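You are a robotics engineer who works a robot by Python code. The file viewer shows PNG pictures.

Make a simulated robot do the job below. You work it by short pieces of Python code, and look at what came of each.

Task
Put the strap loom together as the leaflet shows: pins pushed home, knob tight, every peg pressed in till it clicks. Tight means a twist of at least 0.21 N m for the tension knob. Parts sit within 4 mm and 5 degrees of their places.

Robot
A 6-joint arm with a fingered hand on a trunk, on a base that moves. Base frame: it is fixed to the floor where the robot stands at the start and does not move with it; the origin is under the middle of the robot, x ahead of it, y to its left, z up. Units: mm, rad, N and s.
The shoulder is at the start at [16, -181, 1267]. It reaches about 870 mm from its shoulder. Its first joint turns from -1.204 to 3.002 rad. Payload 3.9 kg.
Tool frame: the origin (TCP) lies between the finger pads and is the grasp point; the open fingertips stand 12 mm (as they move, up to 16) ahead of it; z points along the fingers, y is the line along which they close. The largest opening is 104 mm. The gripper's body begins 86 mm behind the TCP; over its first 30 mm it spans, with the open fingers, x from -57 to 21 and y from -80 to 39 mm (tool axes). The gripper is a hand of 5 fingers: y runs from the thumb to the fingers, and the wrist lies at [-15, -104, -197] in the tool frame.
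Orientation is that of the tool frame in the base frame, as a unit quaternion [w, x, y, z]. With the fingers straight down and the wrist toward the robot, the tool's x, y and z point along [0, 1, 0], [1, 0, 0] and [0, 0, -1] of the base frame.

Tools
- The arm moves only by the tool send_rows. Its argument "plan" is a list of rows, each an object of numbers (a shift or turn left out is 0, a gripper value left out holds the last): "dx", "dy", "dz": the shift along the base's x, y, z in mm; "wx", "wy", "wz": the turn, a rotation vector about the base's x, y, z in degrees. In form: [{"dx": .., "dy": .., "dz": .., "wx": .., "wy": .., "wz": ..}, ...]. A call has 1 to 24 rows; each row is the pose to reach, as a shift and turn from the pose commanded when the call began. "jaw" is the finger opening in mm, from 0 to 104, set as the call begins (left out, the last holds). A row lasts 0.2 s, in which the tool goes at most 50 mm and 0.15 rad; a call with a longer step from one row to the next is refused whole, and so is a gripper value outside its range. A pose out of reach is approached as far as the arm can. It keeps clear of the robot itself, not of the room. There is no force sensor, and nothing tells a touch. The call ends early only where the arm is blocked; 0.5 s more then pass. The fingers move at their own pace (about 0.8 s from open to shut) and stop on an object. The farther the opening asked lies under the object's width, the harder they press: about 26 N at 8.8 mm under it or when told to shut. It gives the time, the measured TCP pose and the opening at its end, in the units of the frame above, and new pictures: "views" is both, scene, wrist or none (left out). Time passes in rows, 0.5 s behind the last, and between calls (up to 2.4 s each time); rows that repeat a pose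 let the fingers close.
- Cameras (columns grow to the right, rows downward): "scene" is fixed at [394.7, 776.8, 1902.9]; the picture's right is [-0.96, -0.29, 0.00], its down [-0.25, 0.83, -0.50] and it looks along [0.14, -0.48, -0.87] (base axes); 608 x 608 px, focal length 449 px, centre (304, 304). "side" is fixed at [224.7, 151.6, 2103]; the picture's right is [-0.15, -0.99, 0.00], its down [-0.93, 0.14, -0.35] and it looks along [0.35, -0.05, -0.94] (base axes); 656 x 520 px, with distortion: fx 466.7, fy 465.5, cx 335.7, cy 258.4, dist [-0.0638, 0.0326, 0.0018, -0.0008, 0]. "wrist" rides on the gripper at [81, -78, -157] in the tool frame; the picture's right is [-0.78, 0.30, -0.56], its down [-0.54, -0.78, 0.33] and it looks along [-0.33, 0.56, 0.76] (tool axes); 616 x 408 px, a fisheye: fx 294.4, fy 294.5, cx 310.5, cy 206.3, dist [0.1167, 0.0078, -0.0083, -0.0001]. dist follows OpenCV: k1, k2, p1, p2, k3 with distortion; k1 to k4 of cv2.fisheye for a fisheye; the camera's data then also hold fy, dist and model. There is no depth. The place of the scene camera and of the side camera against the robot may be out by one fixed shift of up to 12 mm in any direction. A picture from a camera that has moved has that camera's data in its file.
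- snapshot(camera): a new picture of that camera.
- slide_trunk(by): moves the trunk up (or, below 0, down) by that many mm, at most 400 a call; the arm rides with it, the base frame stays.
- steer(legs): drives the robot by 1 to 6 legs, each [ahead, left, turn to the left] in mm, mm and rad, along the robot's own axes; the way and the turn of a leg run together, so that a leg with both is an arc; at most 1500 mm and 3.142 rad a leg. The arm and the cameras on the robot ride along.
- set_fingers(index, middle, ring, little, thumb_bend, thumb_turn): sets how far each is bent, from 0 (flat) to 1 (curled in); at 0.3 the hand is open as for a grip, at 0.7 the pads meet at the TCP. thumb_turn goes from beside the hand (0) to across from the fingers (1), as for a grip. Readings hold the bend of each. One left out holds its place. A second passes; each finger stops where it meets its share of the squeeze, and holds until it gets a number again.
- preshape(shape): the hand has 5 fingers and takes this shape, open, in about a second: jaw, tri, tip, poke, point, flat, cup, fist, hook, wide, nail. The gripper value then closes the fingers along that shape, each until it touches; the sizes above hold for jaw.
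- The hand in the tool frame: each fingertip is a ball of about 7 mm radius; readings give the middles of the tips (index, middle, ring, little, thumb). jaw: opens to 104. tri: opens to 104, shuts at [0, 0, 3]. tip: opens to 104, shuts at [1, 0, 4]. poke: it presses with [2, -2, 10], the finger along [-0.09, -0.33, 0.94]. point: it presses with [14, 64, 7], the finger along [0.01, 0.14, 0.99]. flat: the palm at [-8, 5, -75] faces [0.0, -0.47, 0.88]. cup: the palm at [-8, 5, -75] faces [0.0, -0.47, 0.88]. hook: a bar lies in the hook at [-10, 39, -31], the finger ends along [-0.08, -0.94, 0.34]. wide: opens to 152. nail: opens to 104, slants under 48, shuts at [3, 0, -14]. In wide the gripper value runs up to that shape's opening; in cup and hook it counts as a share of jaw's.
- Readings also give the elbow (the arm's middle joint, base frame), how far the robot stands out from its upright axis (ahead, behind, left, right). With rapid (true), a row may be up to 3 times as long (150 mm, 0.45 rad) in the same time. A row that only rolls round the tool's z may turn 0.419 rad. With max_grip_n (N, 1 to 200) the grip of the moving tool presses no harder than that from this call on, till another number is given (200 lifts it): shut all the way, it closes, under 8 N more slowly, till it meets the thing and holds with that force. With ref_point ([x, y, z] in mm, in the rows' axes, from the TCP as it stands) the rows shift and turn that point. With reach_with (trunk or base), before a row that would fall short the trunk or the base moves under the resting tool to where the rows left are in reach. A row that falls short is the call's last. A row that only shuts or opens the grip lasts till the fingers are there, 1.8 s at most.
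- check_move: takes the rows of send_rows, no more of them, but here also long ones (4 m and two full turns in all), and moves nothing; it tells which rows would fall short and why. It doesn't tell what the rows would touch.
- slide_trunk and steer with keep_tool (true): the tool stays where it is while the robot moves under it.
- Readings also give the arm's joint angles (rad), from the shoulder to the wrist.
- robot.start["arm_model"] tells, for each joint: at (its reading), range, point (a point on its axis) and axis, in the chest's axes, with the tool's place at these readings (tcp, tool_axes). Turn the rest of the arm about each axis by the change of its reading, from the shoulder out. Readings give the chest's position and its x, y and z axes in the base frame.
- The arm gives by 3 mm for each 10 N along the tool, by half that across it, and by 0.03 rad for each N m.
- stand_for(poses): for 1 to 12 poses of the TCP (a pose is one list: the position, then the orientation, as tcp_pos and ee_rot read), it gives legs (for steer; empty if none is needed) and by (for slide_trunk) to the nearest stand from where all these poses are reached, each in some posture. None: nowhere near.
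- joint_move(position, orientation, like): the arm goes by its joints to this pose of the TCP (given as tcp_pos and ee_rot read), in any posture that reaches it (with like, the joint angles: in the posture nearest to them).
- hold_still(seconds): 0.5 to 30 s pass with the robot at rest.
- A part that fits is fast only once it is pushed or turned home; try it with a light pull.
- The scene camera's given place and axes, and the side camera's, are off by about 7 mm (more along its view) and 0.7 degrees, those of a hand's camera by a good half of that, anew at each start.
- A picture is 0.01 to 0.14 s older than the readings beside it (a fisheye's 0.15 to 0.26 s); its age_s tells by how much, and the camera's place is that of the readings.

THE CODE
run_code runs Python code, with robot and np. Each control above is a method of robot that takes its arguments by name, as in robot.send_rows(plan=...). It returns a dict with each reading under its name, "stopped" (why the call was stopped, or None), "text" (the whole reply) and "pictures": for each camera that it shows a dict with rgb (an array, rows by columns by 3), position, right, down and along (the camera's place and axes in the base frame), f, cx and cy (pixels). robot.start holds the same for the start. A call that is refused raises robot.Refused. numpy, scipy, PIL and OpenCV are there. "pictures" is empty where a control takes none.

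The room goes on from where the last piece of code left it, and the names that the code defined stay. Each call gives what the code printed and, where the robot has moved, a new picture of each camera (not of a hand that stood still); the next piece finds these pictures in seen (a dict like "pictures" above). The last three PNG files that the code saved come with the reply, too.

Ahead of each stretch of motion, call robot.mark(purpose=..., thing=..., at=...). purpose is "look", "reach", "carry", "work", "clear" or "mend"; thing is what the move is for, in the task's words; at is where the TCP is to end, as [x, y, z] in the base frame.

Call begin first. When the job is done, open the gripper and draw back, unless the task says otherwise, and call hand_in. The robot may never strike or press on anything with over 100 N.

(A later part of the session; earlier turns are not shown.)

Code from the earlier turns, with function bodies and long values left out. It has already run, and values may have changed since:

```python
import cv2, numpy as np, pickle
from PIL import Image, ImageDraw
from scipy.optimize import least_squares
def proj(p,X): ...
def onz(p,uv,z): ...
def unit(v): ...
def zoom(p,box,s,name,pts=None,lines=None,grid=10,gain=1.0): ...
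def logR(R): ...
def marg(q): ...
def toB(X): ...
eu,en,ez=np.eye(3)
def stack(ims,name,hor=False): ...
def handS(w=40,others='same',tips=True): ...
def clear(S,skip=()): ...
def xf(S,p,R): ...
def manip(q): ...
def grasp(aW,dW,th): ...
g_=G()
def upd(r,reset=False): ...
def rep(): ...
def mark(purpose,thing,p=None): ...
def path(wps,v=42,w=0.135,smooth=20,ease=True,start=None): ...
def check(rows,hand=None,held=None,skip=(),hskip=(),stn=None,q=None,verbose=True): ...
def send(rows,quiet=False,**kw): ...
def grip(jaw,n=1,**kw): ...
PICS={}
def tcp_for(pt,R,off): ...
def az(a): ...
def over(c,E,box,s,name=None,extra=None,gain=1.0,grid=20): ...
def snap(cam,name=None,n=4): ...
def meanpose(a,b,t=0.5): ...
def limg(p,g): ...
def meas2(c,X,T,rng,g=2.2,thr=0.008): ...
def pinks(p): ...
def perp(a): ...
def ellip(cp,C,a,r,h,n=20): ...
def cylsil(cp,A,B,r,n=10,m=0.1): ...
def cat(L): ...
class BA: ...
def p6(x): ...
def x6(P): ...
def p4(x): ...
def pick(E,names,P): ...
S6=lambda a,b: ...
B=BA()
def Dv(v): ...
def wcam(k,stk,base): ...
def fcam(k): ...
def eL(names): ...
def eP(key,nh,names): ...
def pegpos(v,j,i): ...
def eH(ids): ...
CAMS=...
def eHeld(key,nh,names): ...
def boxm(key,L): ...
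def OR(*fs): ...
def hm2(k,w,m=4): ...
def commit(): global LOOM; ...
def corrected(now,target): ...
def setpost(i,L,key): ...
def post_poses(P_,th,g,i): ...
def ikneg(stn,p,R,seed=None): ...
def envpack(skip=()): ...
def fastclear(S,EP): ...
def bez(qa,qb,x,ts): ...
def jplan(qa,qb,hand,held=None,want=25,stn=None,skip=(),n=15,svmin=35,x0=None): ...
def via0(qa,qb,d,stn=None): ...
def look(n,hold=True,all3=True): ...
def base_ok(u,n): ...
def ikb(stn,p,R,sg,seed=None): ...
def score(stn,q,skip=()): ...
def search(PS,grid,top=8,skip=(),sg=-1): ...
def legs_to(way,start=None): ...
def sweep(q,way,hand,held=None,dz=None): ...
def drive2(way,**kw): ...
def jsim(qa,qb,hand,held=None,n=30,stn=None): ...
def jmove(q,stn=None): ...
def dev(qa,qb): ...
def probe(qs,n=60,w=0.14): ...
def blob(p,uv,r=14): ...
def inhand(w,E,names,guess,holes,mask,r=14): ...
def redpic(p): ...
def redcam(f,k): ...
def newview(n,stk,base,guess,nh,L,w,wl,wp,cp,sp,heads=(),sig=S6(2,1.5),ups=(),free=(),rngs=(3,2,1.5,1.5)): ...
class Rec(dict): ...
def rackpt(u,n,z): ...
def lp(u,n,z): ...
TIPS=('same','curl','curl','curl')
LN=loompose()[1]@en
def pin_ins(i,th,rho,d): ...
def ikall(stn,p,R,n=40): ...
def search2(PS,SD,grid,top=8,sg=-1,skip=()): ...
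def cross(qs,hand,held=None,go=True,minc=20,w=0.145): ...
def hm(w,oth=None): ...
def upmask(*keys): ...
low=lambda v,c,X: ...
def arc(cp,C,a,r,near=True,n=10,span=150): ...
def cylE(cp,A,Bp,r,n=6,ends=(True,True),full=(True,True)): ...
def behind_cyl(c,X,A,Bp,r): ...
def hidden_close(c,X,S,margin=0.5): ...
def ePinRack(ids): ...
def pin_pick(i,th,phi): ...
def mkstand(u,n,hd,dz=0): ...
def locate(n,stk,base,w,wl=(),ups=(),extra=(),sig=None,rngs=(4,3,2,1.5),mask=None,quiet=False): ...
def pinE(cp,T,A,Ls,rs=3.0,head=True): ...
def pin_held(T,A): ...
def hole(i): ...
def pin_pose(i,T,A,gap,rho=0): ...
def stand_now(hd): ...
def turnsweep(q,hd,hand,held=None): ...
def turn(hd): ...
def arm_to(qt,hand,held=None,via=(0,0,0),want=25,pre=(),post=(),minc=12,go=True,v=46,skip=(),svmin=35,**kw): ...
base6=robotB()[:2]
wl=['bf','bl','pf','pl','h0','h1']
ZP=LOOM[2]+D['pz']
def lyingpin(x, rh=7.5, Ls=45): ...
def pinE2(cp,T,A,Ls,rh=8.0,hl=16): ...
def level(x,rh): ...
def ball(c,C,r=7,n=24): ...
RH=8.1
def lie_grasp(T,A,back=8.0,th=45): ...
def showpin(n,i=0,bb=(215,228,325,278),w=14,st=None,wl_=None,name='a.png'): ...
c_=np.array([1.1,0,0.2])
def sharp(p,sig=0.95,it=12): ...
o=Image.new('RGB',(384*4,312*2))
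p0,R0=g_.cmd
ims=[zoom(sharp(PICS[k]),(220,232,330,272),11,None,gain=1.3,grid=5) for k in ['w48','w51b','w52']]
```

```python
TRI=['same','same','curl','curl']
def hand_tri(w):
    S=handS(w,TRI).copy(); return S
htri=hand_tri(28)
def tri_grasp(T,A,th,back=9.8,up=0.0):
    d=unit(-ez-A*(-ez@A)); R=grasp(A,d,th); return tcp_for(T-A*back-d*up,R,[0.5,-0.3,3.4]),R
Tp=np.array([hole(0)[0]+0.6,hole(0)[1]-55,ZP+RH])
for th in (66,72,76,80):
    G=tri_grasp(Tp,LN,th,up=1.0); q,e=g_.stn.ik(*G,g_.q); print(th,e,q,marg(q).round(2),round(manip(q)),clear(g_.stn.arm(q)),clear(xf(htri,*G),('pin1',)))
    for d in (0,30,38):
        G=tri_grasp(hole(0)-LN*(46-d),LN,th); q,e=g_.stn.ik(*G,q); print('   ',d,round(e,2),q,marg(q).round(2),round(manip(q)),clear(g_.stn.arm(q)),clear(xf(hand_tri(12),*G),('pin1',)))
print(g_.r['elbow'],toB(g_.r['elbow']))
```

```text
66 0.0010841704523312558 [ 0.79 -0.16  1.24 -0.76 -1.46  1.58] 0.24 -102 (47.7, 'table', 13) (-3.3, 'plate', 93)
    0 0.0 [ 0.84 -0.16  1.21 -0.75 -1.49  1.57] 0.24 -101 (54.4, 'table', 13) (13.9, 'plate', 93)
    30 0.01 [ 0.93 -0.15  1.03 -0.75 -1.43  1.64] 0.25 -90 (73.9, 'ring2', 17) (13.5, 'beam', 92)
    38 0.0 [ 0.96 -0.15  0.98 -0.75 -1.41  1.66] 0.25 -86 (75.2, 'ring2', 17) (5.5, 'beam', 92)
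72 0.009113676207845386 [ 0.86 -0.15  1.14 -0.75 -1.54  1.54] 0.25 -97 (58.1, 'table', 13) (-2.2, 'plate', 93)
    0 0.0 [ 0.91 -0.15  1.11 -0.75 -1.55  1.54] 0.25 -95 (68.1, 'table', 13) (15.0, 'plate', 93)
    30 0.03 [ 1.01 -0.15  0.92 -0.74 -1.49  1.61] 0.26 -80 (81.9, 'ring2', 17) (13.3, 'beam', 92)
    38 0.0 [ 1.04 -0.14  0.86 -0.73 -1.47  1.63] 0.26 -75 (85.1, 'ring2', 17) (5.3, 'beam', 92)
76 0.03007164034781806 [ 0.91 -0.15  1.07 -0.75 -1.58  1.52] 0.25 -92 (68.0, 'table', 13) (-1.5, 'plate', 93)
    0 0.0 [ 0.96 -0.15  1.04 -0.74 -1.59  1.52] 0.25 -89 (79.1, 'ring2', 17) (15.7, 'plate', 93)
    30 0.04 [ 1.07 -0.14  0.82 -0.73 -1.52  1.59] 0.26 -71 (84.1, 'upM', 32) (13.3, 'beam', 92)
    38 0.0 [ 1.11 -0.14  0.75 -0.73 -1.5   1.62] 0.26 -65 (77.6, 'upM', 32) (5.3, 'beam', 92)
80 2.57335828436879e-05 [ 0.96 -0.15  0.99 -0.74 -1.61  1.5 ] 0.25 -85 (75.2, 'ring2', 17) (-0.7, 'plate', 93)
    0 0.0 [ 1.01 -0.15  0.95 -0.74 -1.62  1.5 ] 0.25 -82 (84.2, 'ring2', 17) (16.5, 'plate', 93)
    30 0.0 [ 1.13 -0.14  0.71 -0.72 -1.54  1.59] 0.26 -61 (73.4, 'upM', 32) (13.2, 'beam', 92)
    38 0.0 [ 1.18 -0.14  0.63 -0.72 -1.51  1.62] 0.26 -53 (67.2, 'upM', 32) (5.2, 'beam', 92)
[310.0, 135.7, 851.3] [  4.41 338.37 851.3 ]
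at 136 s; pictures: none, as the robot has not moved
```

```python
now=CAMS['w52'](B.v)['tcpc']; p0,R0=g_.cmd
dn=np.array([0.5,-7.0,809.0-now[0][2]]); mark('mend','pin',now[0]+dn)
send([(p0+np.array([0,-4,-3]),R0),(p0+dn+ez*9,R0),(p0+dn+ez*3,R0),(p0+dn,R0)])
grip(27)
p1,R1=g_.cmd; Tp=np.array([175.5,762.0,ZP+RH]); G=tri_grasp(Tp,az(87),76,up=1.0); pre=(G[0]+ez*17,G[1])
rows=path([(p1+ez*14,R1),pre],v=14,w=0.14,smooth=6); check(rows,handS(27,list(TIPS)),skip=('pin1',)); send(rows)
upd(robot.preshape(shape='tri')); HOTH=TRI; look(53)
tp,names=locate(53,'st6',base6,104,wl,['uM','uL','uS']); cw=CAMS['w53'](B.v); rep()
u=proj(cw,Tp)[0]; bb=(u[0]-80,u[1]-28,u[0]+40,u[1]+22)
stack([zoom(cw,bb,10,None,gain=1.6),over(cw,{'p':pinE2(cw['position'],Tp,az(87),46.2,RH,16)},bb,10,None,gain=1.6,grid=10)],'a.png')
```

```text
t=136.7 tcp=[177.  756.8 807.4] err=[ 1.2 -0.9 -1.9] [ 0.1  -0.09  0.06]deg open=12.1 q=[ 0.6  -0.17  1.4  -0.83 -1.16  1.83] stop=None
t=138.1 tcp=[178.  756.4 807.9] err=[ 2.2 -1.2 -1.4] [ 0.14 -0.1   0.08]deg open=27.1 q=[ 0.6  -0.17  1.4  -0.83 -1.16  1.83] stop=None
rows=6 ikerr=0.0 marg=0.23 sv=-102..-89 dq=0.12 arm=(19.5, 'table', 0) hand=(10.7, 'plate', 90, 0) held=(1000000000.0,) qend=[ 0.94 -0.16  1.06 -0.77 -1.63  1.56]
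t=139.7 tcp=[178.1 750.  825.5] err=[ 2.8 -0.9 -0.7] [0.07 0.13 0.12]deg open=26.9 q=[ 0.94 -0.16  1.08 -0.77 -1.64  1.55] stop=None
w53L:110/0.17 w53m:28/0.11 w53y:32/0.38 w53l:18/0.39 w53x:14/0.19 w53s:8/0.29 w53z:0/-1.00
w53 tcp [175.6 749.7 826.9] -cmd [ 0.4 -1.2  0.7] [0.03 0.08 0.13] sd [0.11 0.07 0.14]
t=141.1 tcp=[178.  750.3 825.7] err=[ 2.7 -0.6 -0.5] [ 0.15 -0.    0.1 ]deg open=98.7 q=[ 0.94 -0.16  1.08 -0.77 -1.64  1.55] stop=None
at 141 s; pictures: scene, wrist, side, a.png
```

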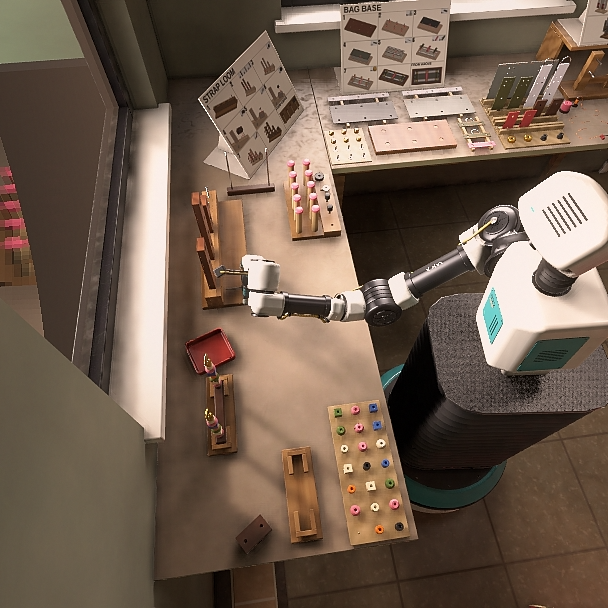

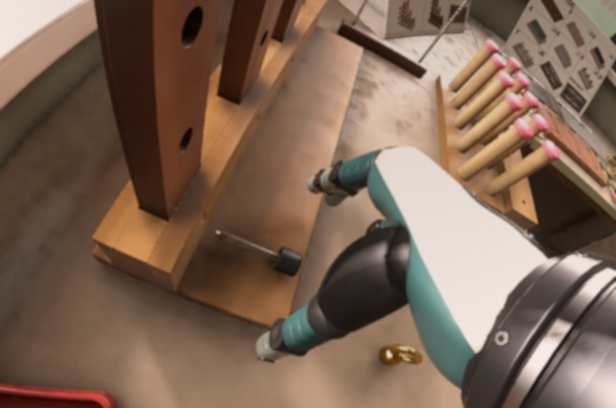

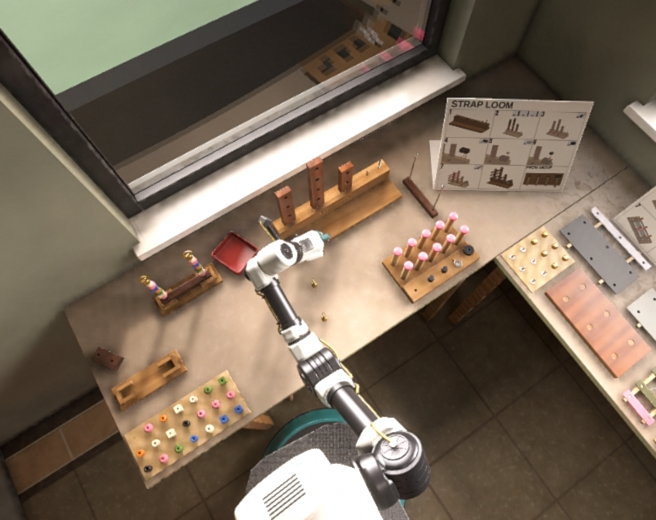

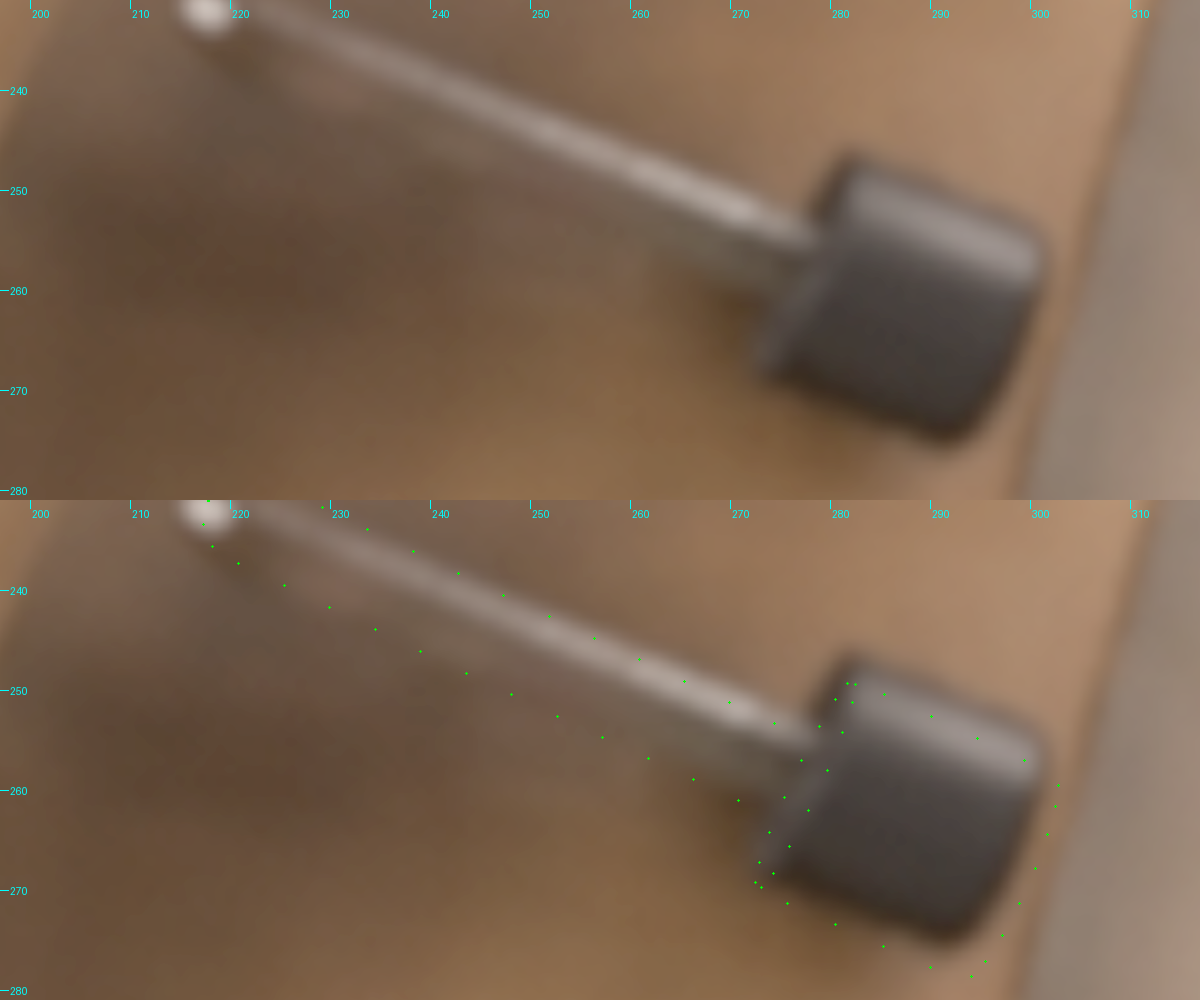

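```python
snap('wrist','w53b',n=24)
a=zoom(sharp(PICS['w53b'],it=8),(205,220,310,282),12,None,gain=1.5,grid=5)
from PIL import ImageOps
b=zoom(PICS['w53b'],(205,220,310,282),12,None,grid=0); b=ImageOps.autocontrast(b,cutoff=(0.5,8))
stack([a,b],'a.png')
snap('scene','c53',n=16); snap('side','s53',n=16)
stack([zoom(PICS['c53'],(212,277,256,299),24,None,gain=1.4),zoom(PICS['c45'],(212,281,256,303),24,None,gain=1.4)],'b.png')
```

```text
at 141 s; pictures: a.png, b.png
```

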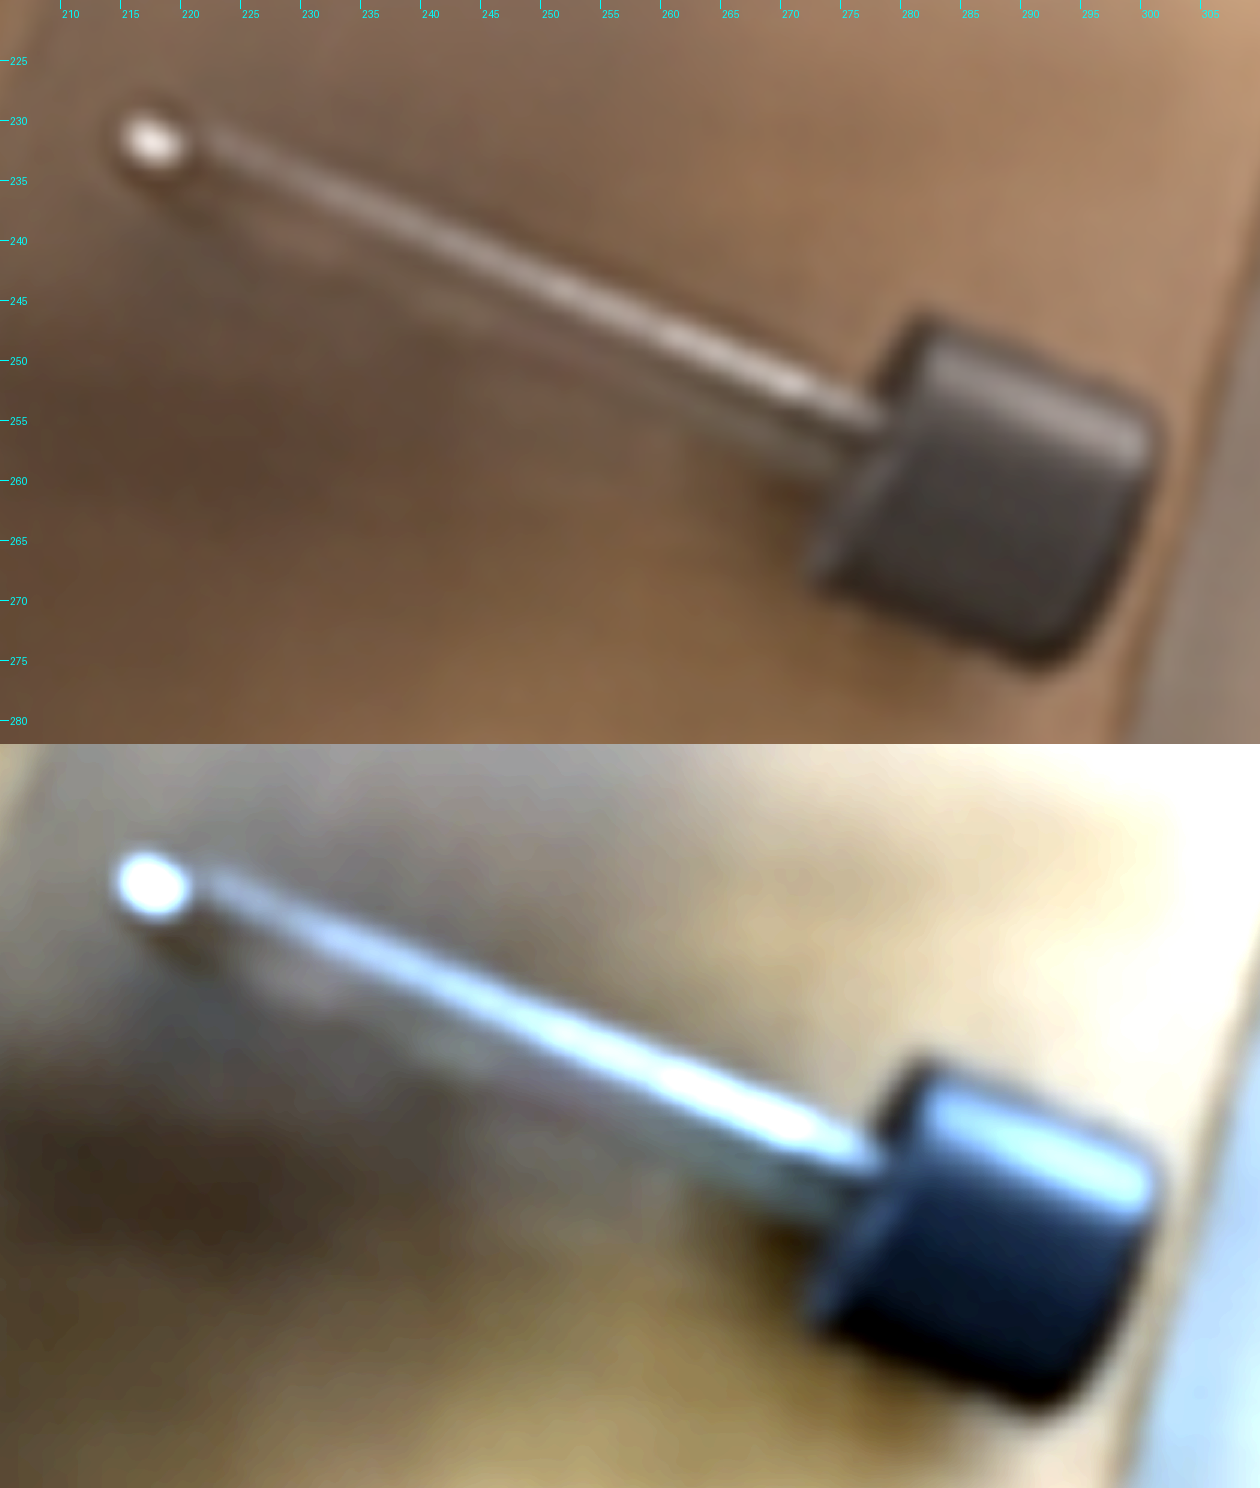

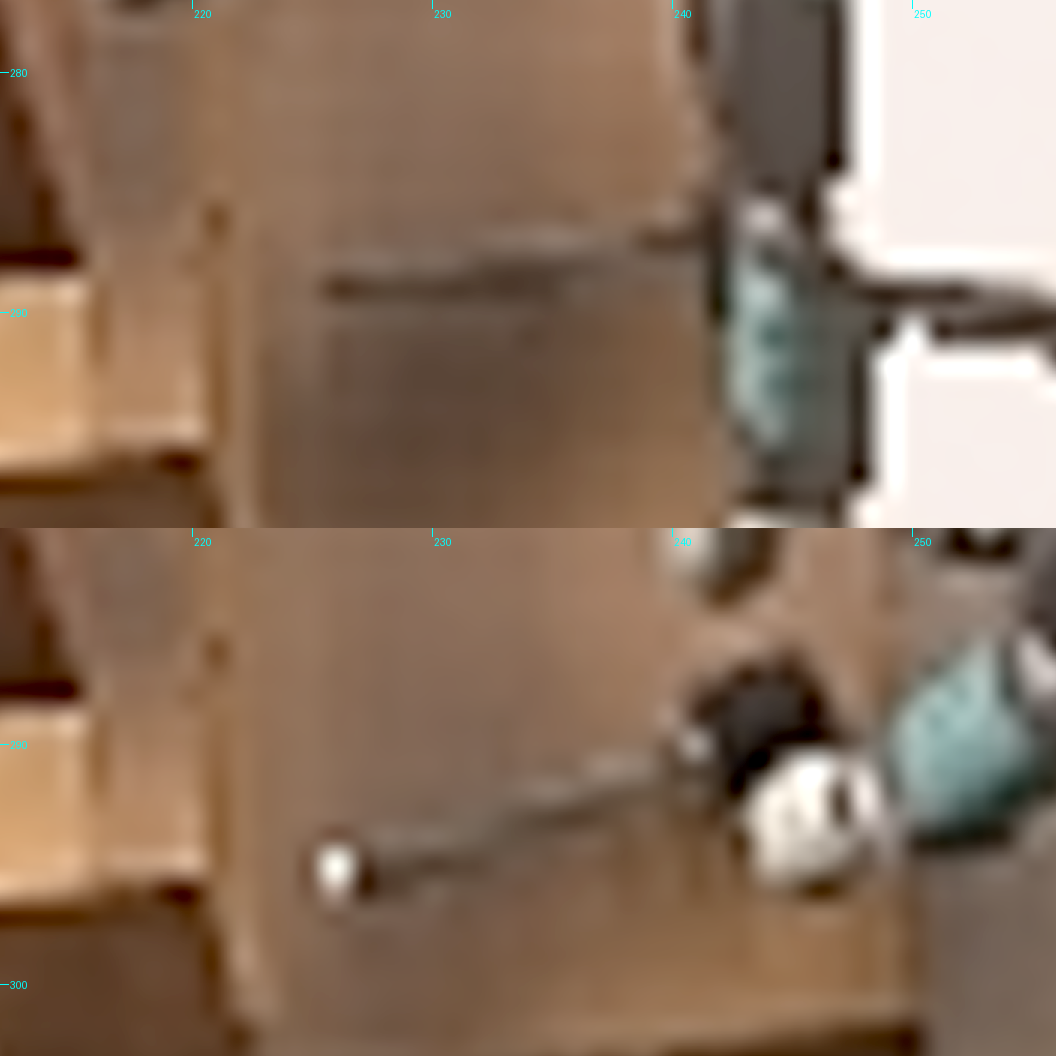

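```python
def pinpose(x,rh):  # u,n of head's front centre, yaw, pitch(deg, tip down +)
    pt=np.radians(x[3]); A=az(x[2])*np.cos(pt)-ez*np.sin(pt); return np.array([x[0],x[1],ZP+rh]),A
def headsil(cp,T,A,rh,hl):
    return cat(cylE(cp,T-A*hl,T,rh,5,full=(False,False)))
def fithead(c,x0,rh=8.2,hl=15.,fixp=None,rngs=(3,2,1.5,1.5),pts=()):
    x=np.r_[x0,rh,hl]
    for rng in rngs:
        X,Tn=headsil(c['position'],*pinpose(x,x[4]),x[4],x[5]); uv,nr,ok=meas2(c,X,Tn,rng,1.9,0.008)
        def f(y):
            T,A=pinpose(y,y[4]); X=headsil(c['position'],T,A,y[4],y[5])[0]; r=list(((proj(c,X[ok])-uv[ok])*nr[ok]).sum(1)/0.4)
            a,b=proj(c,np.array([T,T+A*45])); d=unit(b-a)
            for q in pts: r.append((d[0]*(q[1]-a[1])-d[1]*(q[0]-a[0]))/0.3)
            r.append((y[3]-(fixp or 0))/(0.01 if fixp is not None else 20)); return np.array(r)
        o=least_squares(f,x,loss='soft_l1'); x=o.x
    sd=np.sqrt(np.diag(np.linalg.inv(o.jac.T@o.jac))); return x,sd,o.cost,ok.sum()
def along_len(c,T,A,q):
    return least_squares(lambda s:(proj(c,T+A*s[0])[0]-q),[45.]).x[0]
c53=dict(cw); c53['rgb']=PICS['w53b']['rgb']; c46=CAMS['w46'](B.v); ims=[]
for c,x0,tipq in((c53,[177.5,762,87,0],(215.3,230.8)),(c46,[166,764,105,0],(231.5,243.8))):
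    for fp in (None,0,6.5):
        x,sd,cost,n=fithead(c,x0,fixp=fp,pts=[tipq]); T,A=pinpose(x,x[4]); print(fp,x,sd,round(cost,1),n,'LS',along_len(c,T,A,np.array(tipq)).round(2))
        if fp==0:
            u=proj(c,T)[0]; ims.append(over(c,{'p':pinE2(c['position'],T,A,47,x[4],x[5])},(u[0]-70,u[1]-32,u[0]+35,u[1]+22),11,None,gain=1.6,grid=10))
            if c is c53: Tl,Al=T,A
stack(ims,'a.png')
```

```text
None [176.12 762.5   91.34  -6.76   8.2   14.94] [0.11 0.6  1.77 4.34 0.1  0.8 ] 8.4 25 LS 47.11
0 [176.15 763.36  88.63  -0.     8.18  16.16] [0.11 0.15 0.27 0.01 0.1  0.21] 9.1 24 LS 46.46
6.5 [176.18 764.16  85.94   6.5    8.14  17.63] [0.12 0.16 0.26 0.01 0.11 0.21] 5.6 21 LS 46.55
None [166.21 763.43 106.78  -0.79   8.74  14.99] [0.15 0.41 1.55 3.24 0.08 0.69] 7.0 25 LS 45.31
0 [166.23 763.35 106.4   -0.     8.73  14.85] [0.09 0.16 0.27 0.01 0.08 0.24] 7.1 25 LS 45.8
6.5 [166.46 762.67 103.27   6.5    8.68  13.71] [0.1  0.2  0.26 0.01 0.08 0.26] 7.7 25 LS 50.66
at 141 s; pictures: a.png
```

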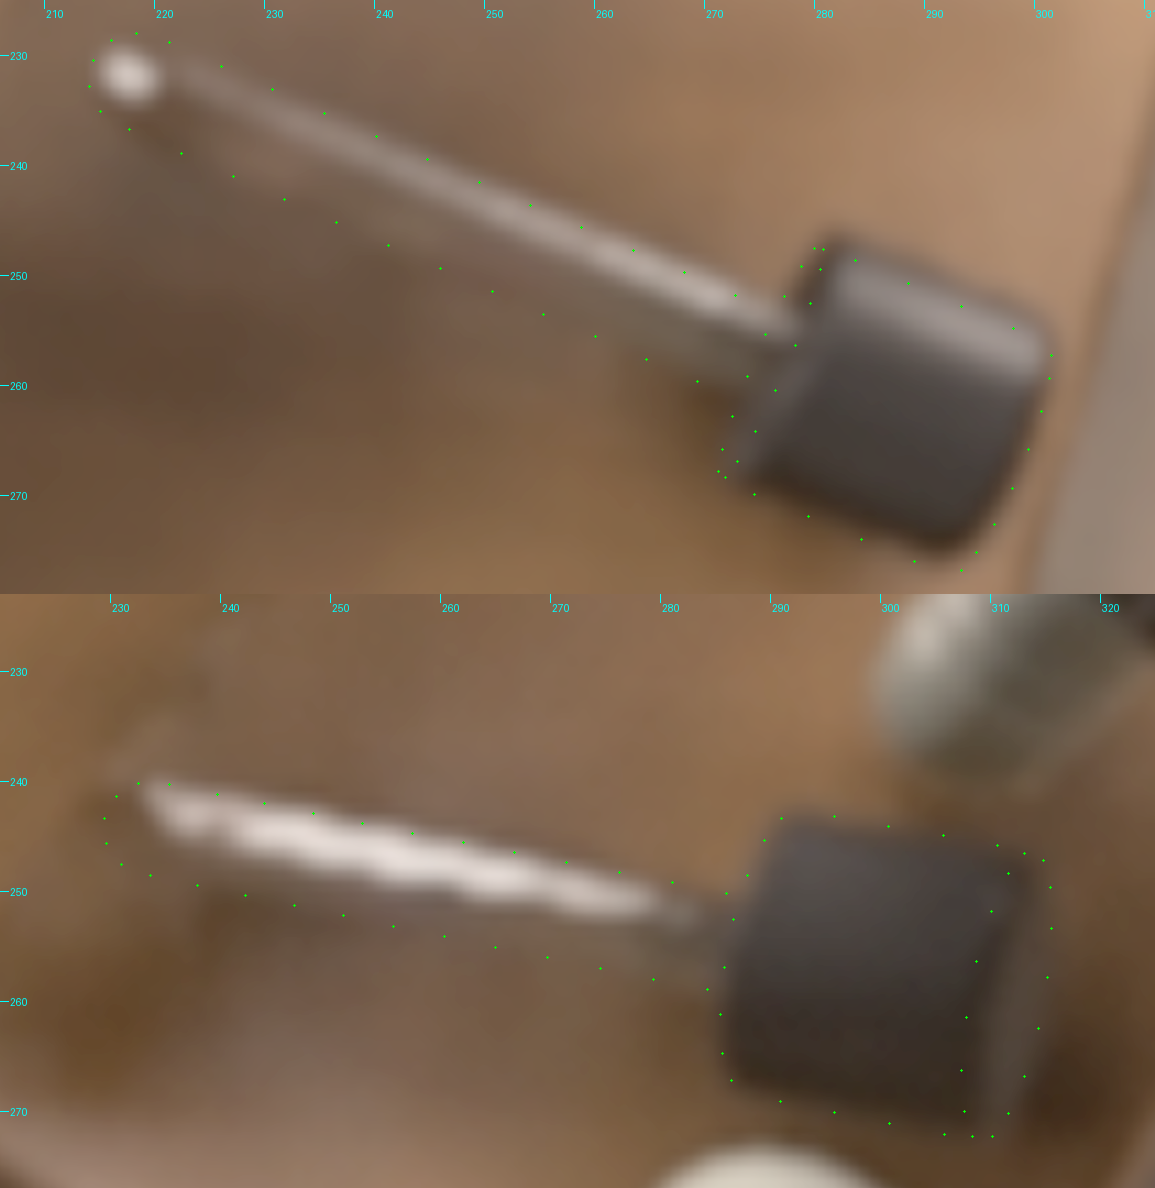

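```python
RH=8.45; HL=15.0; LS=46.3
Tl=onz(cw,(277.6,257.7),ZP+RH); tipw=onz(cw,(215.3,230.8),ZP+RH); Al=unit(tipw-Tl); print(Tl,Al,np.linalg.norm(tipw-Tl))
G=tri_grasp(Tl,Al,76,back=8.8,up=1.2); tgt=corrected(cw['tcpc'],G); p0,R0=g_.cmd
print(G[0],clear(xf(htri,*G),('pin1',)))
rows=[meanpose((p0,R0),tgt,t) for t in (0.1,0.3,0.6,0.85,1.0)]
mark('mend','pin',G[0]); send(rows,jaw=27); look(54,all3=False)
tp,names=locate(54,'st6',base6,27,wl,['uM','uL']); cw=CAMS['w54'](B.v); print('off',tp[0]-G[0],np.degrees(logR(tp[1]@G[1].T)),g_.r['fingertips'])
u=proj(cw,Tl)[0]; bb=(u[0]-75,u[1]-36,u[0]+45,u[1]+26)
stack([zoom(cw,bb,10,None,gain=1.6),over(cw,{'p':pinE2(cw['position'],Tl,Al,LS,RH,HL)},bb,10,None,gain=1.6,grid=10)],'a.png')
```

```text
[176.61 762.39 805.41] [0.01 1.   0.  ] 47.391504973100844
[176.78 752.28 809.78] (-0.9, 'plate', 93)
t=142.6 tcp=[179.2 750.6 809.2] err=[ 2.9 -2.9  0.1] [0.34 0.01 0.19]deg open=28.7 q=[ 0.91 -0.16  1.07 -0.76 -1.58  1.55] stop=None
w54L:104/0.22 w54m:23/0.10 w54y:16/0.19 w54l:14/0.43 w54x:16/0.20
w54 tcp [175.6 751.7 810.5] -cmd [-0.7 -1.8  1.4] [ 0.2  -0.02  0.03] sd [0.12 0.09 0.2 ]
off [-1.16 -0.58  0.76] [ 0.17 -0.1  -0.1 ] [[9.2, 22.1, 4.4], [-9.1, 17.3, 2.9], [-24.3, -7.3, -56.8], [-35.9, -8.5, -62.3], [-0.3, -25.5, 4.0]]
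at 143 s; pictures: scene, wrist, side, a.png
```

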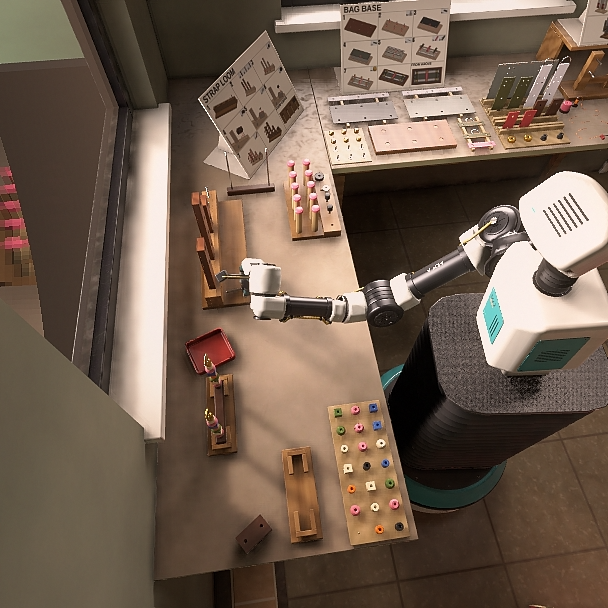

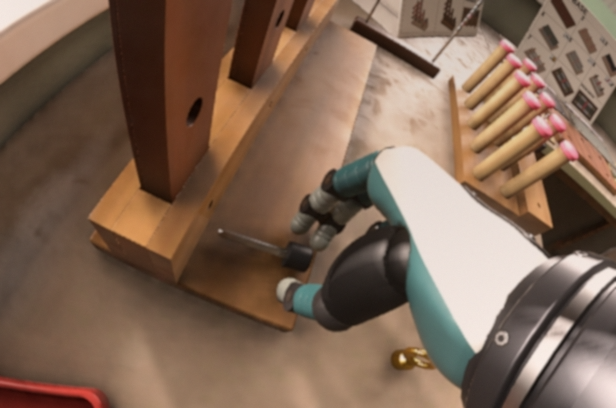

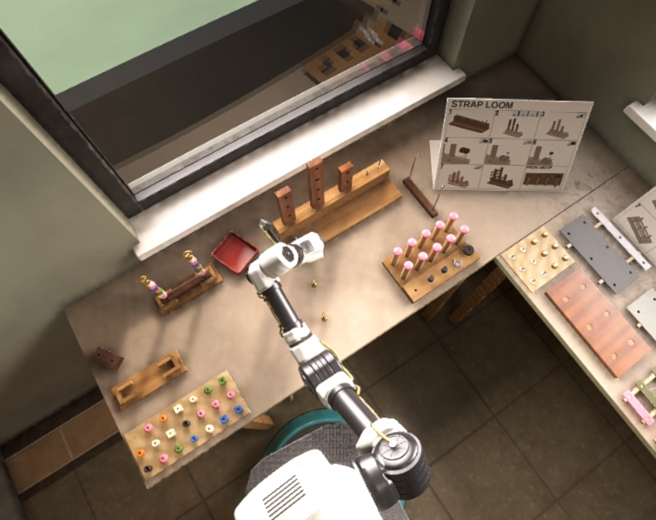

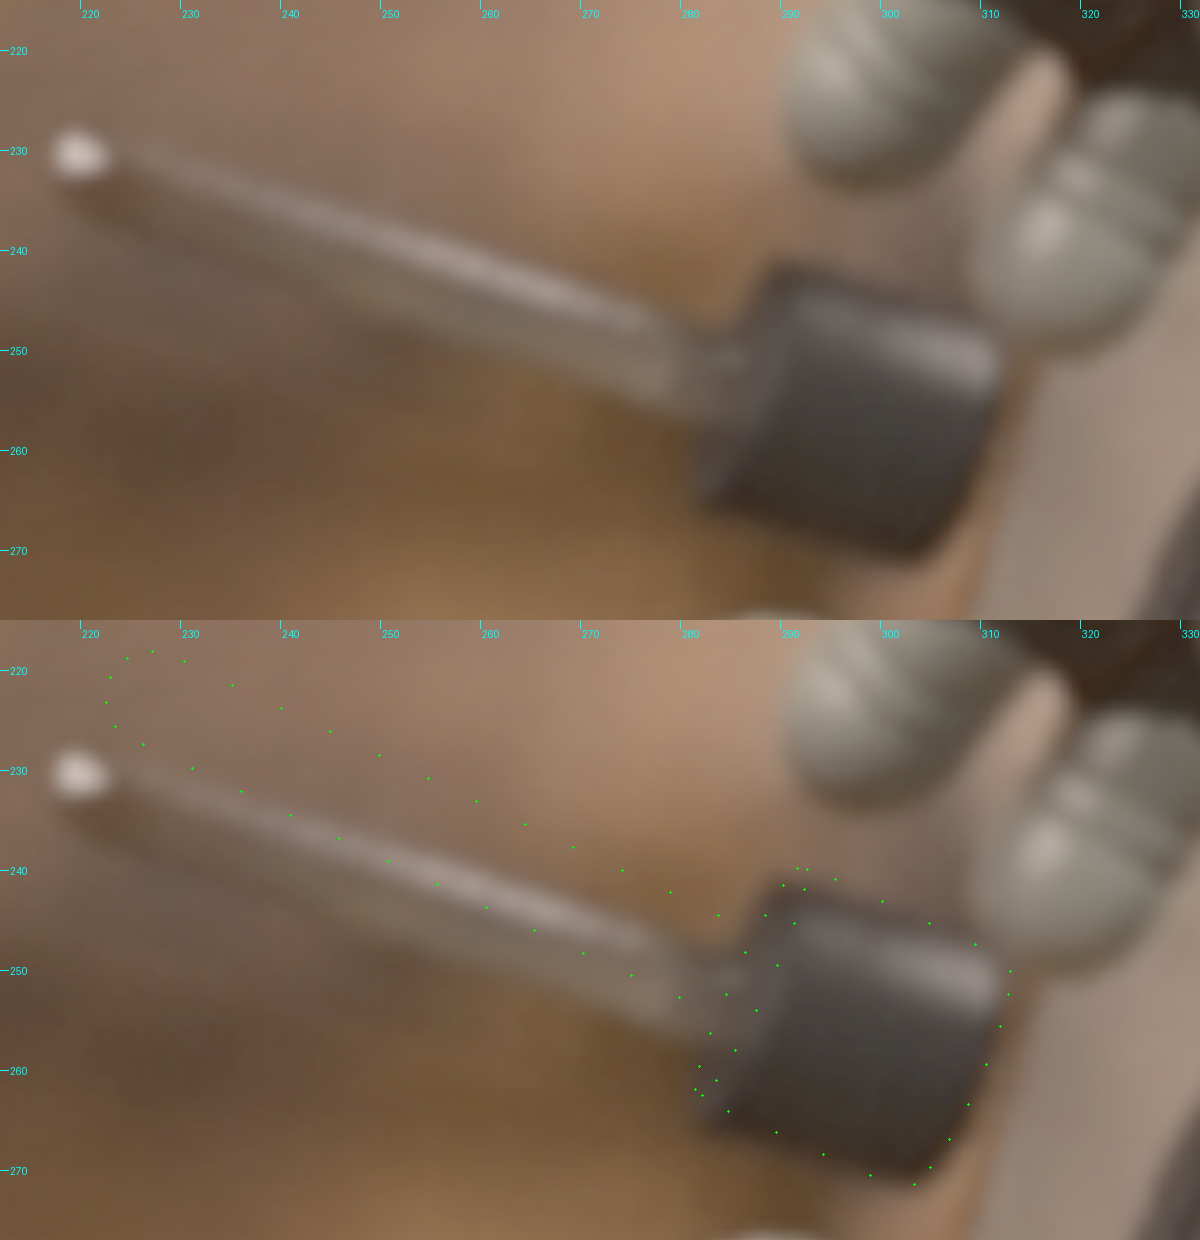

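```python
for k in ['w0','w2','w4','w5','w11','w12','w14','w22','w23','w24','w34','w53','w54']:
    print(k,PICS[k]['tips'][[0,1,4]].round(1).tolist())
print(g_.r['bend'],g_.r['opening']); print(robot.start.keys())
```

```text
w0 [[6.0, 58.4, 2.9], [-11.2, 58.9, 4.6], [-0.3, -58.6, 1.5]]
w2 [[8.7, 35.0, 3.7], [-7.6, 35.4, 3.5], [0.4, -35.8, 3.3]]
w4 [[9.8, 24.1, 3.4], [-7.9, 24.3, 4.2], [0.2, -28.6, 3.0]]
w5 [[8.9, 23.2, 3.7], [-10.0, 23.5, 4.5], [-0.3, -25.6, 2.9]]
w11 [[9.0, 35.5, 4.5], [-9.3, 35.5, 3.8], [0.5, -36.5, 2.7]]
w12 [[9.0, 35.5, 4.5], [-9.3, 35.5, 3.8], [0.5, -36.5, 2.7]]
w14 [[8.2, 22.9, 4.2], [-9.1, 23.2, 4.1], [0.1, -24.8, 3.2]]
w22 [[7.2, 34.3, 3.6], [-9.1, 33.9, 3.8], [0.2, -34.6, 2.9]]
w23 [[7.2, 34.3, 3.6], [-9.1, 33.9, 3.8], [0.2, -34.6, 2.9]]
w24 [[9.9, 23.2, 4.2], [-8.1, 22.8, 4.3], [1.5, -25.8, 3.0]]
w34 [[0.3, 59.2, 2.2], [-9.0, -3.1, -42.6], [0.0, -58.2, 1.6]]
w53 [[8.8, 58.3, 3.0], [-9.4, 59.6, 4.5], [0.6, -60.9, 1.4]]
w54 [[9.2, 22.1, 4.4], [-9.1, 17.3, 2.9], [-0.3, -25.5, 4.0]]
[0.58, 0.62, 0.96, 0.96, 0.59, 1.0] 25.6
dict_keys(['stopped', 'text', 'time', 'tcp_pos', 'ee_rot', 'opening', 'shape', 'bend', 'fingertips', 'joint angles', 'elbow', 'trunk travel left (down, up)', 'robot x, y, heading', 'stands out', 'chest position', 'chest axes', 'pictures', 'arm_model'])
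at 143 s; pictures: none, as the robot has not moved
```

```python
Tl=onz(cw,(286.3,254.0),ZP+RH); tipw=onz(cw,(217.3,230.3),ZP+RH); Al=unit(tipw-Tl); print(Tl,Al,np.linalg.norm(tipw-Tl))
G=tri_grasp(Tl,Al,82,back=8.6,up=2.2); tgt=corrected(cw['tcpc'],G); print(G[0],cw['tcpc'][0])
rows=path([tgt],v=6,w=0.08,smooth=0); check(rows,htri,skip=('pin1',)); send(rows); print(g_.r['fingertips'])
grip(0,max_grip_n=18); look(55)
tp,names=locate(55,'st6',base6,14,wl,['uM','uL']); cw=CAMS['w55'](B.v); print('off',tp[0]-G[0],np.degrees(logR(tp[1]@G[1].T)),g_.r['fingertips'],g_.r['opening'])
u=proj(cw,Tl)[0]; bb=(u[0]-75,u[1]-36,u[0]+45,u[1]+26)
stack([zoom(cw,bb,10,None,gain=1.6),over(cw,{'p':pinE2(cw['position'],Tl,Al,LS,RH,HL)},bb,10,None,gain=1.6,grid=10)],'a.png')
```

```text
[174.44 762.19 805.41] [-0.11  0.99  0.  ] 47.18446417096788
[175.75 752.71 810.9 ] [175.62 751.69 810.54]
rows=3 ikerr=0.0 marg=0.25 sv=-88..-85 dq=0.07 arm=(74.1, 'ring2', 0) hand=(-1.2, 'plate', 93, 0) held=(1000000000.0,) qend=[ 0.96 -0.14  0.99 -0.72 -1.59  1.4 ]
t=144.5 tcp=[178.3 753.7 810. ] err=[ 2.1 -0.7  0.7] [ 0.16 -0.02  0.04]deg open=26.9 q=[ 0.96 -0.14  1.01 -0.72 -1.6   1.39] stop=None
[[9.5, 20.6, 3.7], [-7.6, 22.6, 3.7], [-24.5, -7.4, -55.9], [-35.9, -8.5, -62.3], [-0.7, -21.2, 3.0]]
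t=145.6 tcp=[177.3 754.  808.4] err=[ 1.1 -0.5 -0.9] [0.17 0.09 0.05]deg open=12.5 q=[ 0.95 -0.14  1.02 -0.72 -1.6   1.39] stop=None
w55L:102/0.19 w55m:22/0.13 w55y:16/0.23 w55l:14/0.47 w55x:14/0.28
w55 tcp [175.9 753.  810.2] -cmd [-0.4 -1.4  1. ] [0.06 0.08 0.04] sd [0.13 0.08 0.2 ]
off [ 0.13  0.27 -0.66] [-0.14  0.07  0.01] [[11.0, 15.6, 4.6], [-8.4, 9.2, 1.2], [-23.1, -7.2, -62.6], [-35.7, -6.5, -67.5], [-0.2, -7.8, 2.0]] 9.7
at 146 s; pictures: scene, wrist, side, a.png
```

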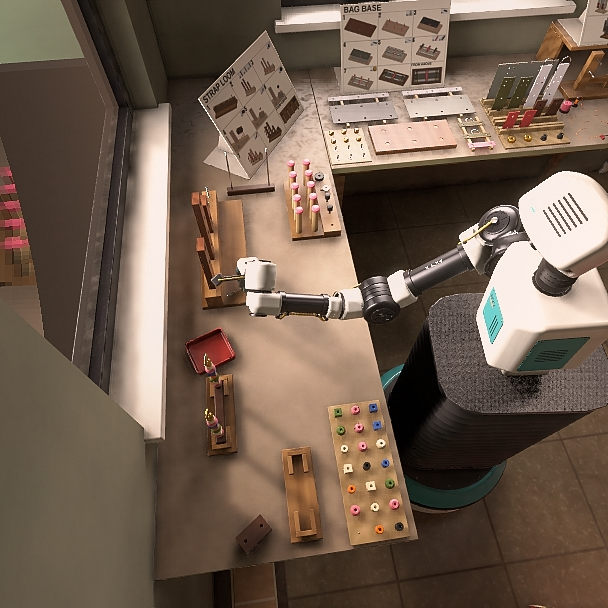

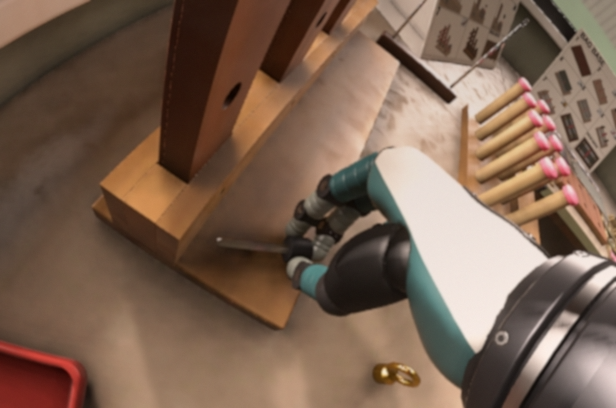

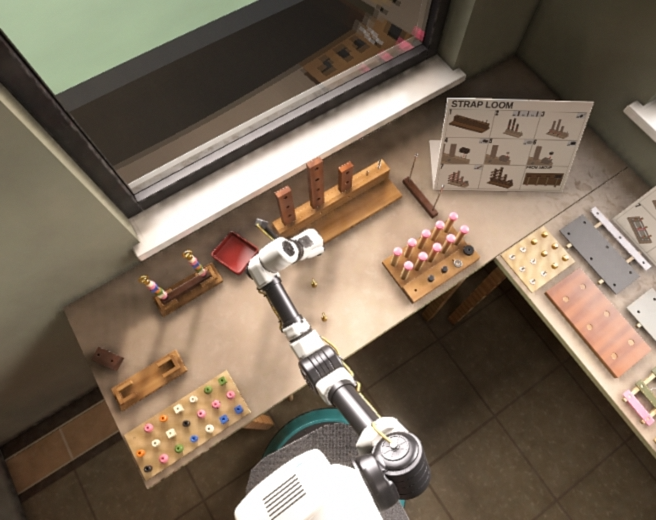

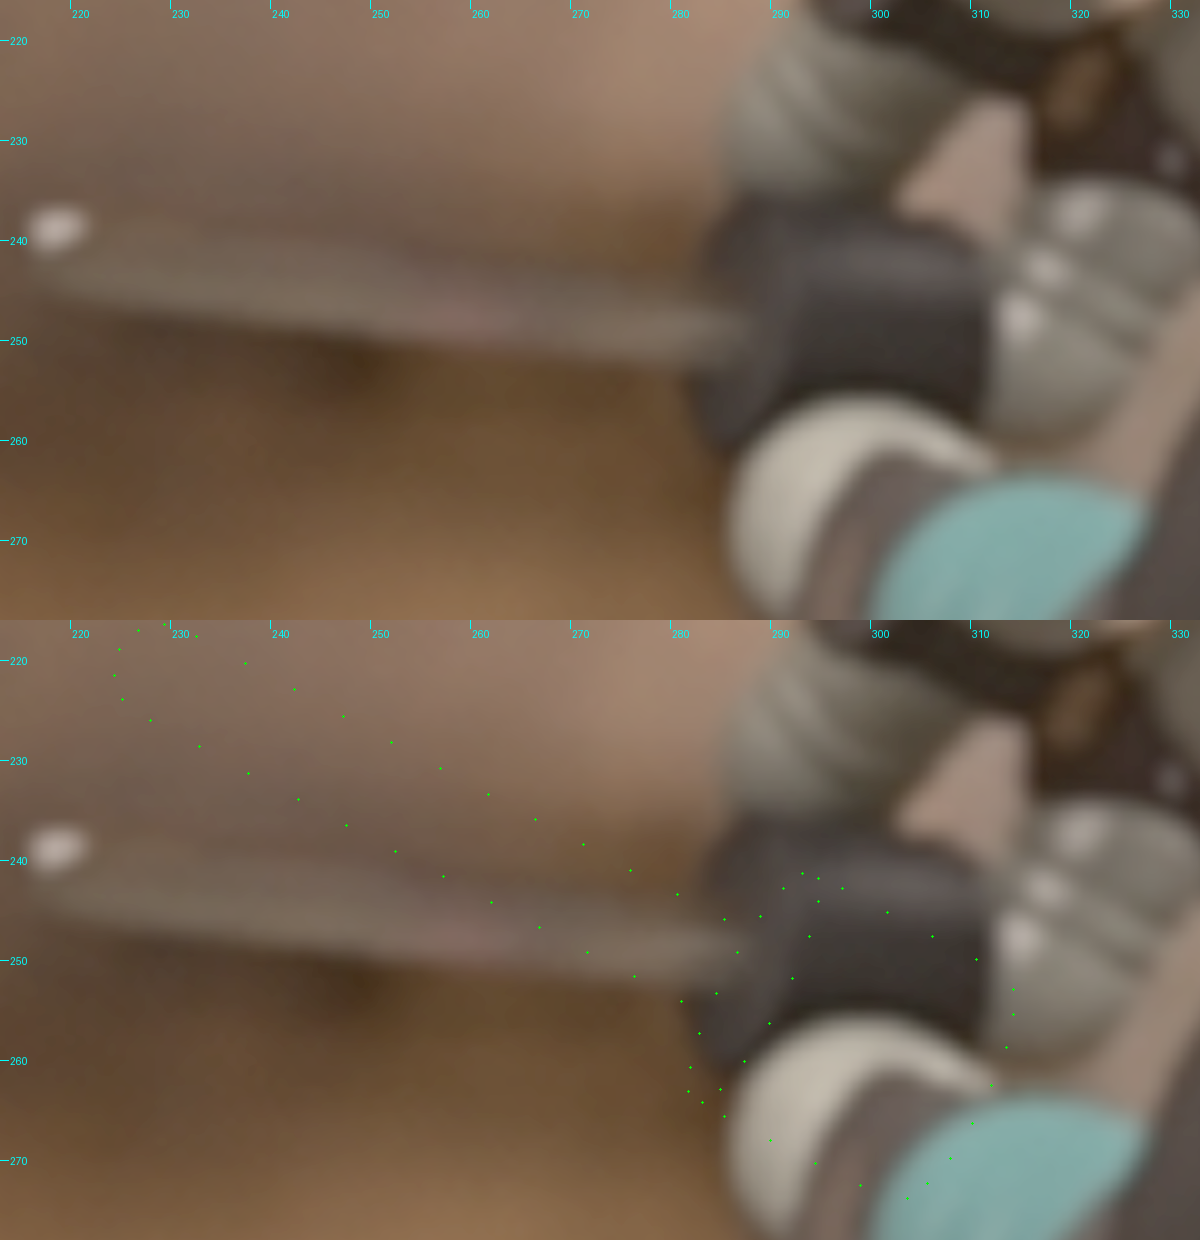

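```python
upd(robot.hold_still(seconds=1.0)); snap('wrist','w56',n=16); snap('scene','c56',n=8); snap('side','s56',n=8)
tp,names=locate(56,'st6',base6,14,wl,['uM','uL']); cw=CAMS['w56'](B.v); print(g_.r['fingertips'],g_.r['opening'])
bb=(208,222,335,282)
stack([zoom(PICS['w55'],bb,10,None,gain=1.6),zoom(sharp(PICS['w56'],it=6),bb,10,None,gain=1.6,grid=5)],'a.png')
stack([zoom(PICS['c56'],(212,277,256,303),24,None,gain=1.4)],'b.png')
```

```text
w56L:98/0.17 w56m:22/0.11 w56y:16/0.21 w56l:14/0.41 w56x:15/0.29
w56 tcp [176.  753.1 810.3] -cmd [-0.2 -1.3  1. ] [0.08 0.12 0.03] sd [0.14 0.08 0.2 ]
[[9.9, 16.2, 4.3], [-8.4, 9.2, 1.2], [-24.6, -4.9, -64.6], [-37.1, -5.5, -69.8], [-1.1, -8.2, 2.1]] 9.6
at 147 s; pictures: scene, wrist, side, a.png, b.png
```

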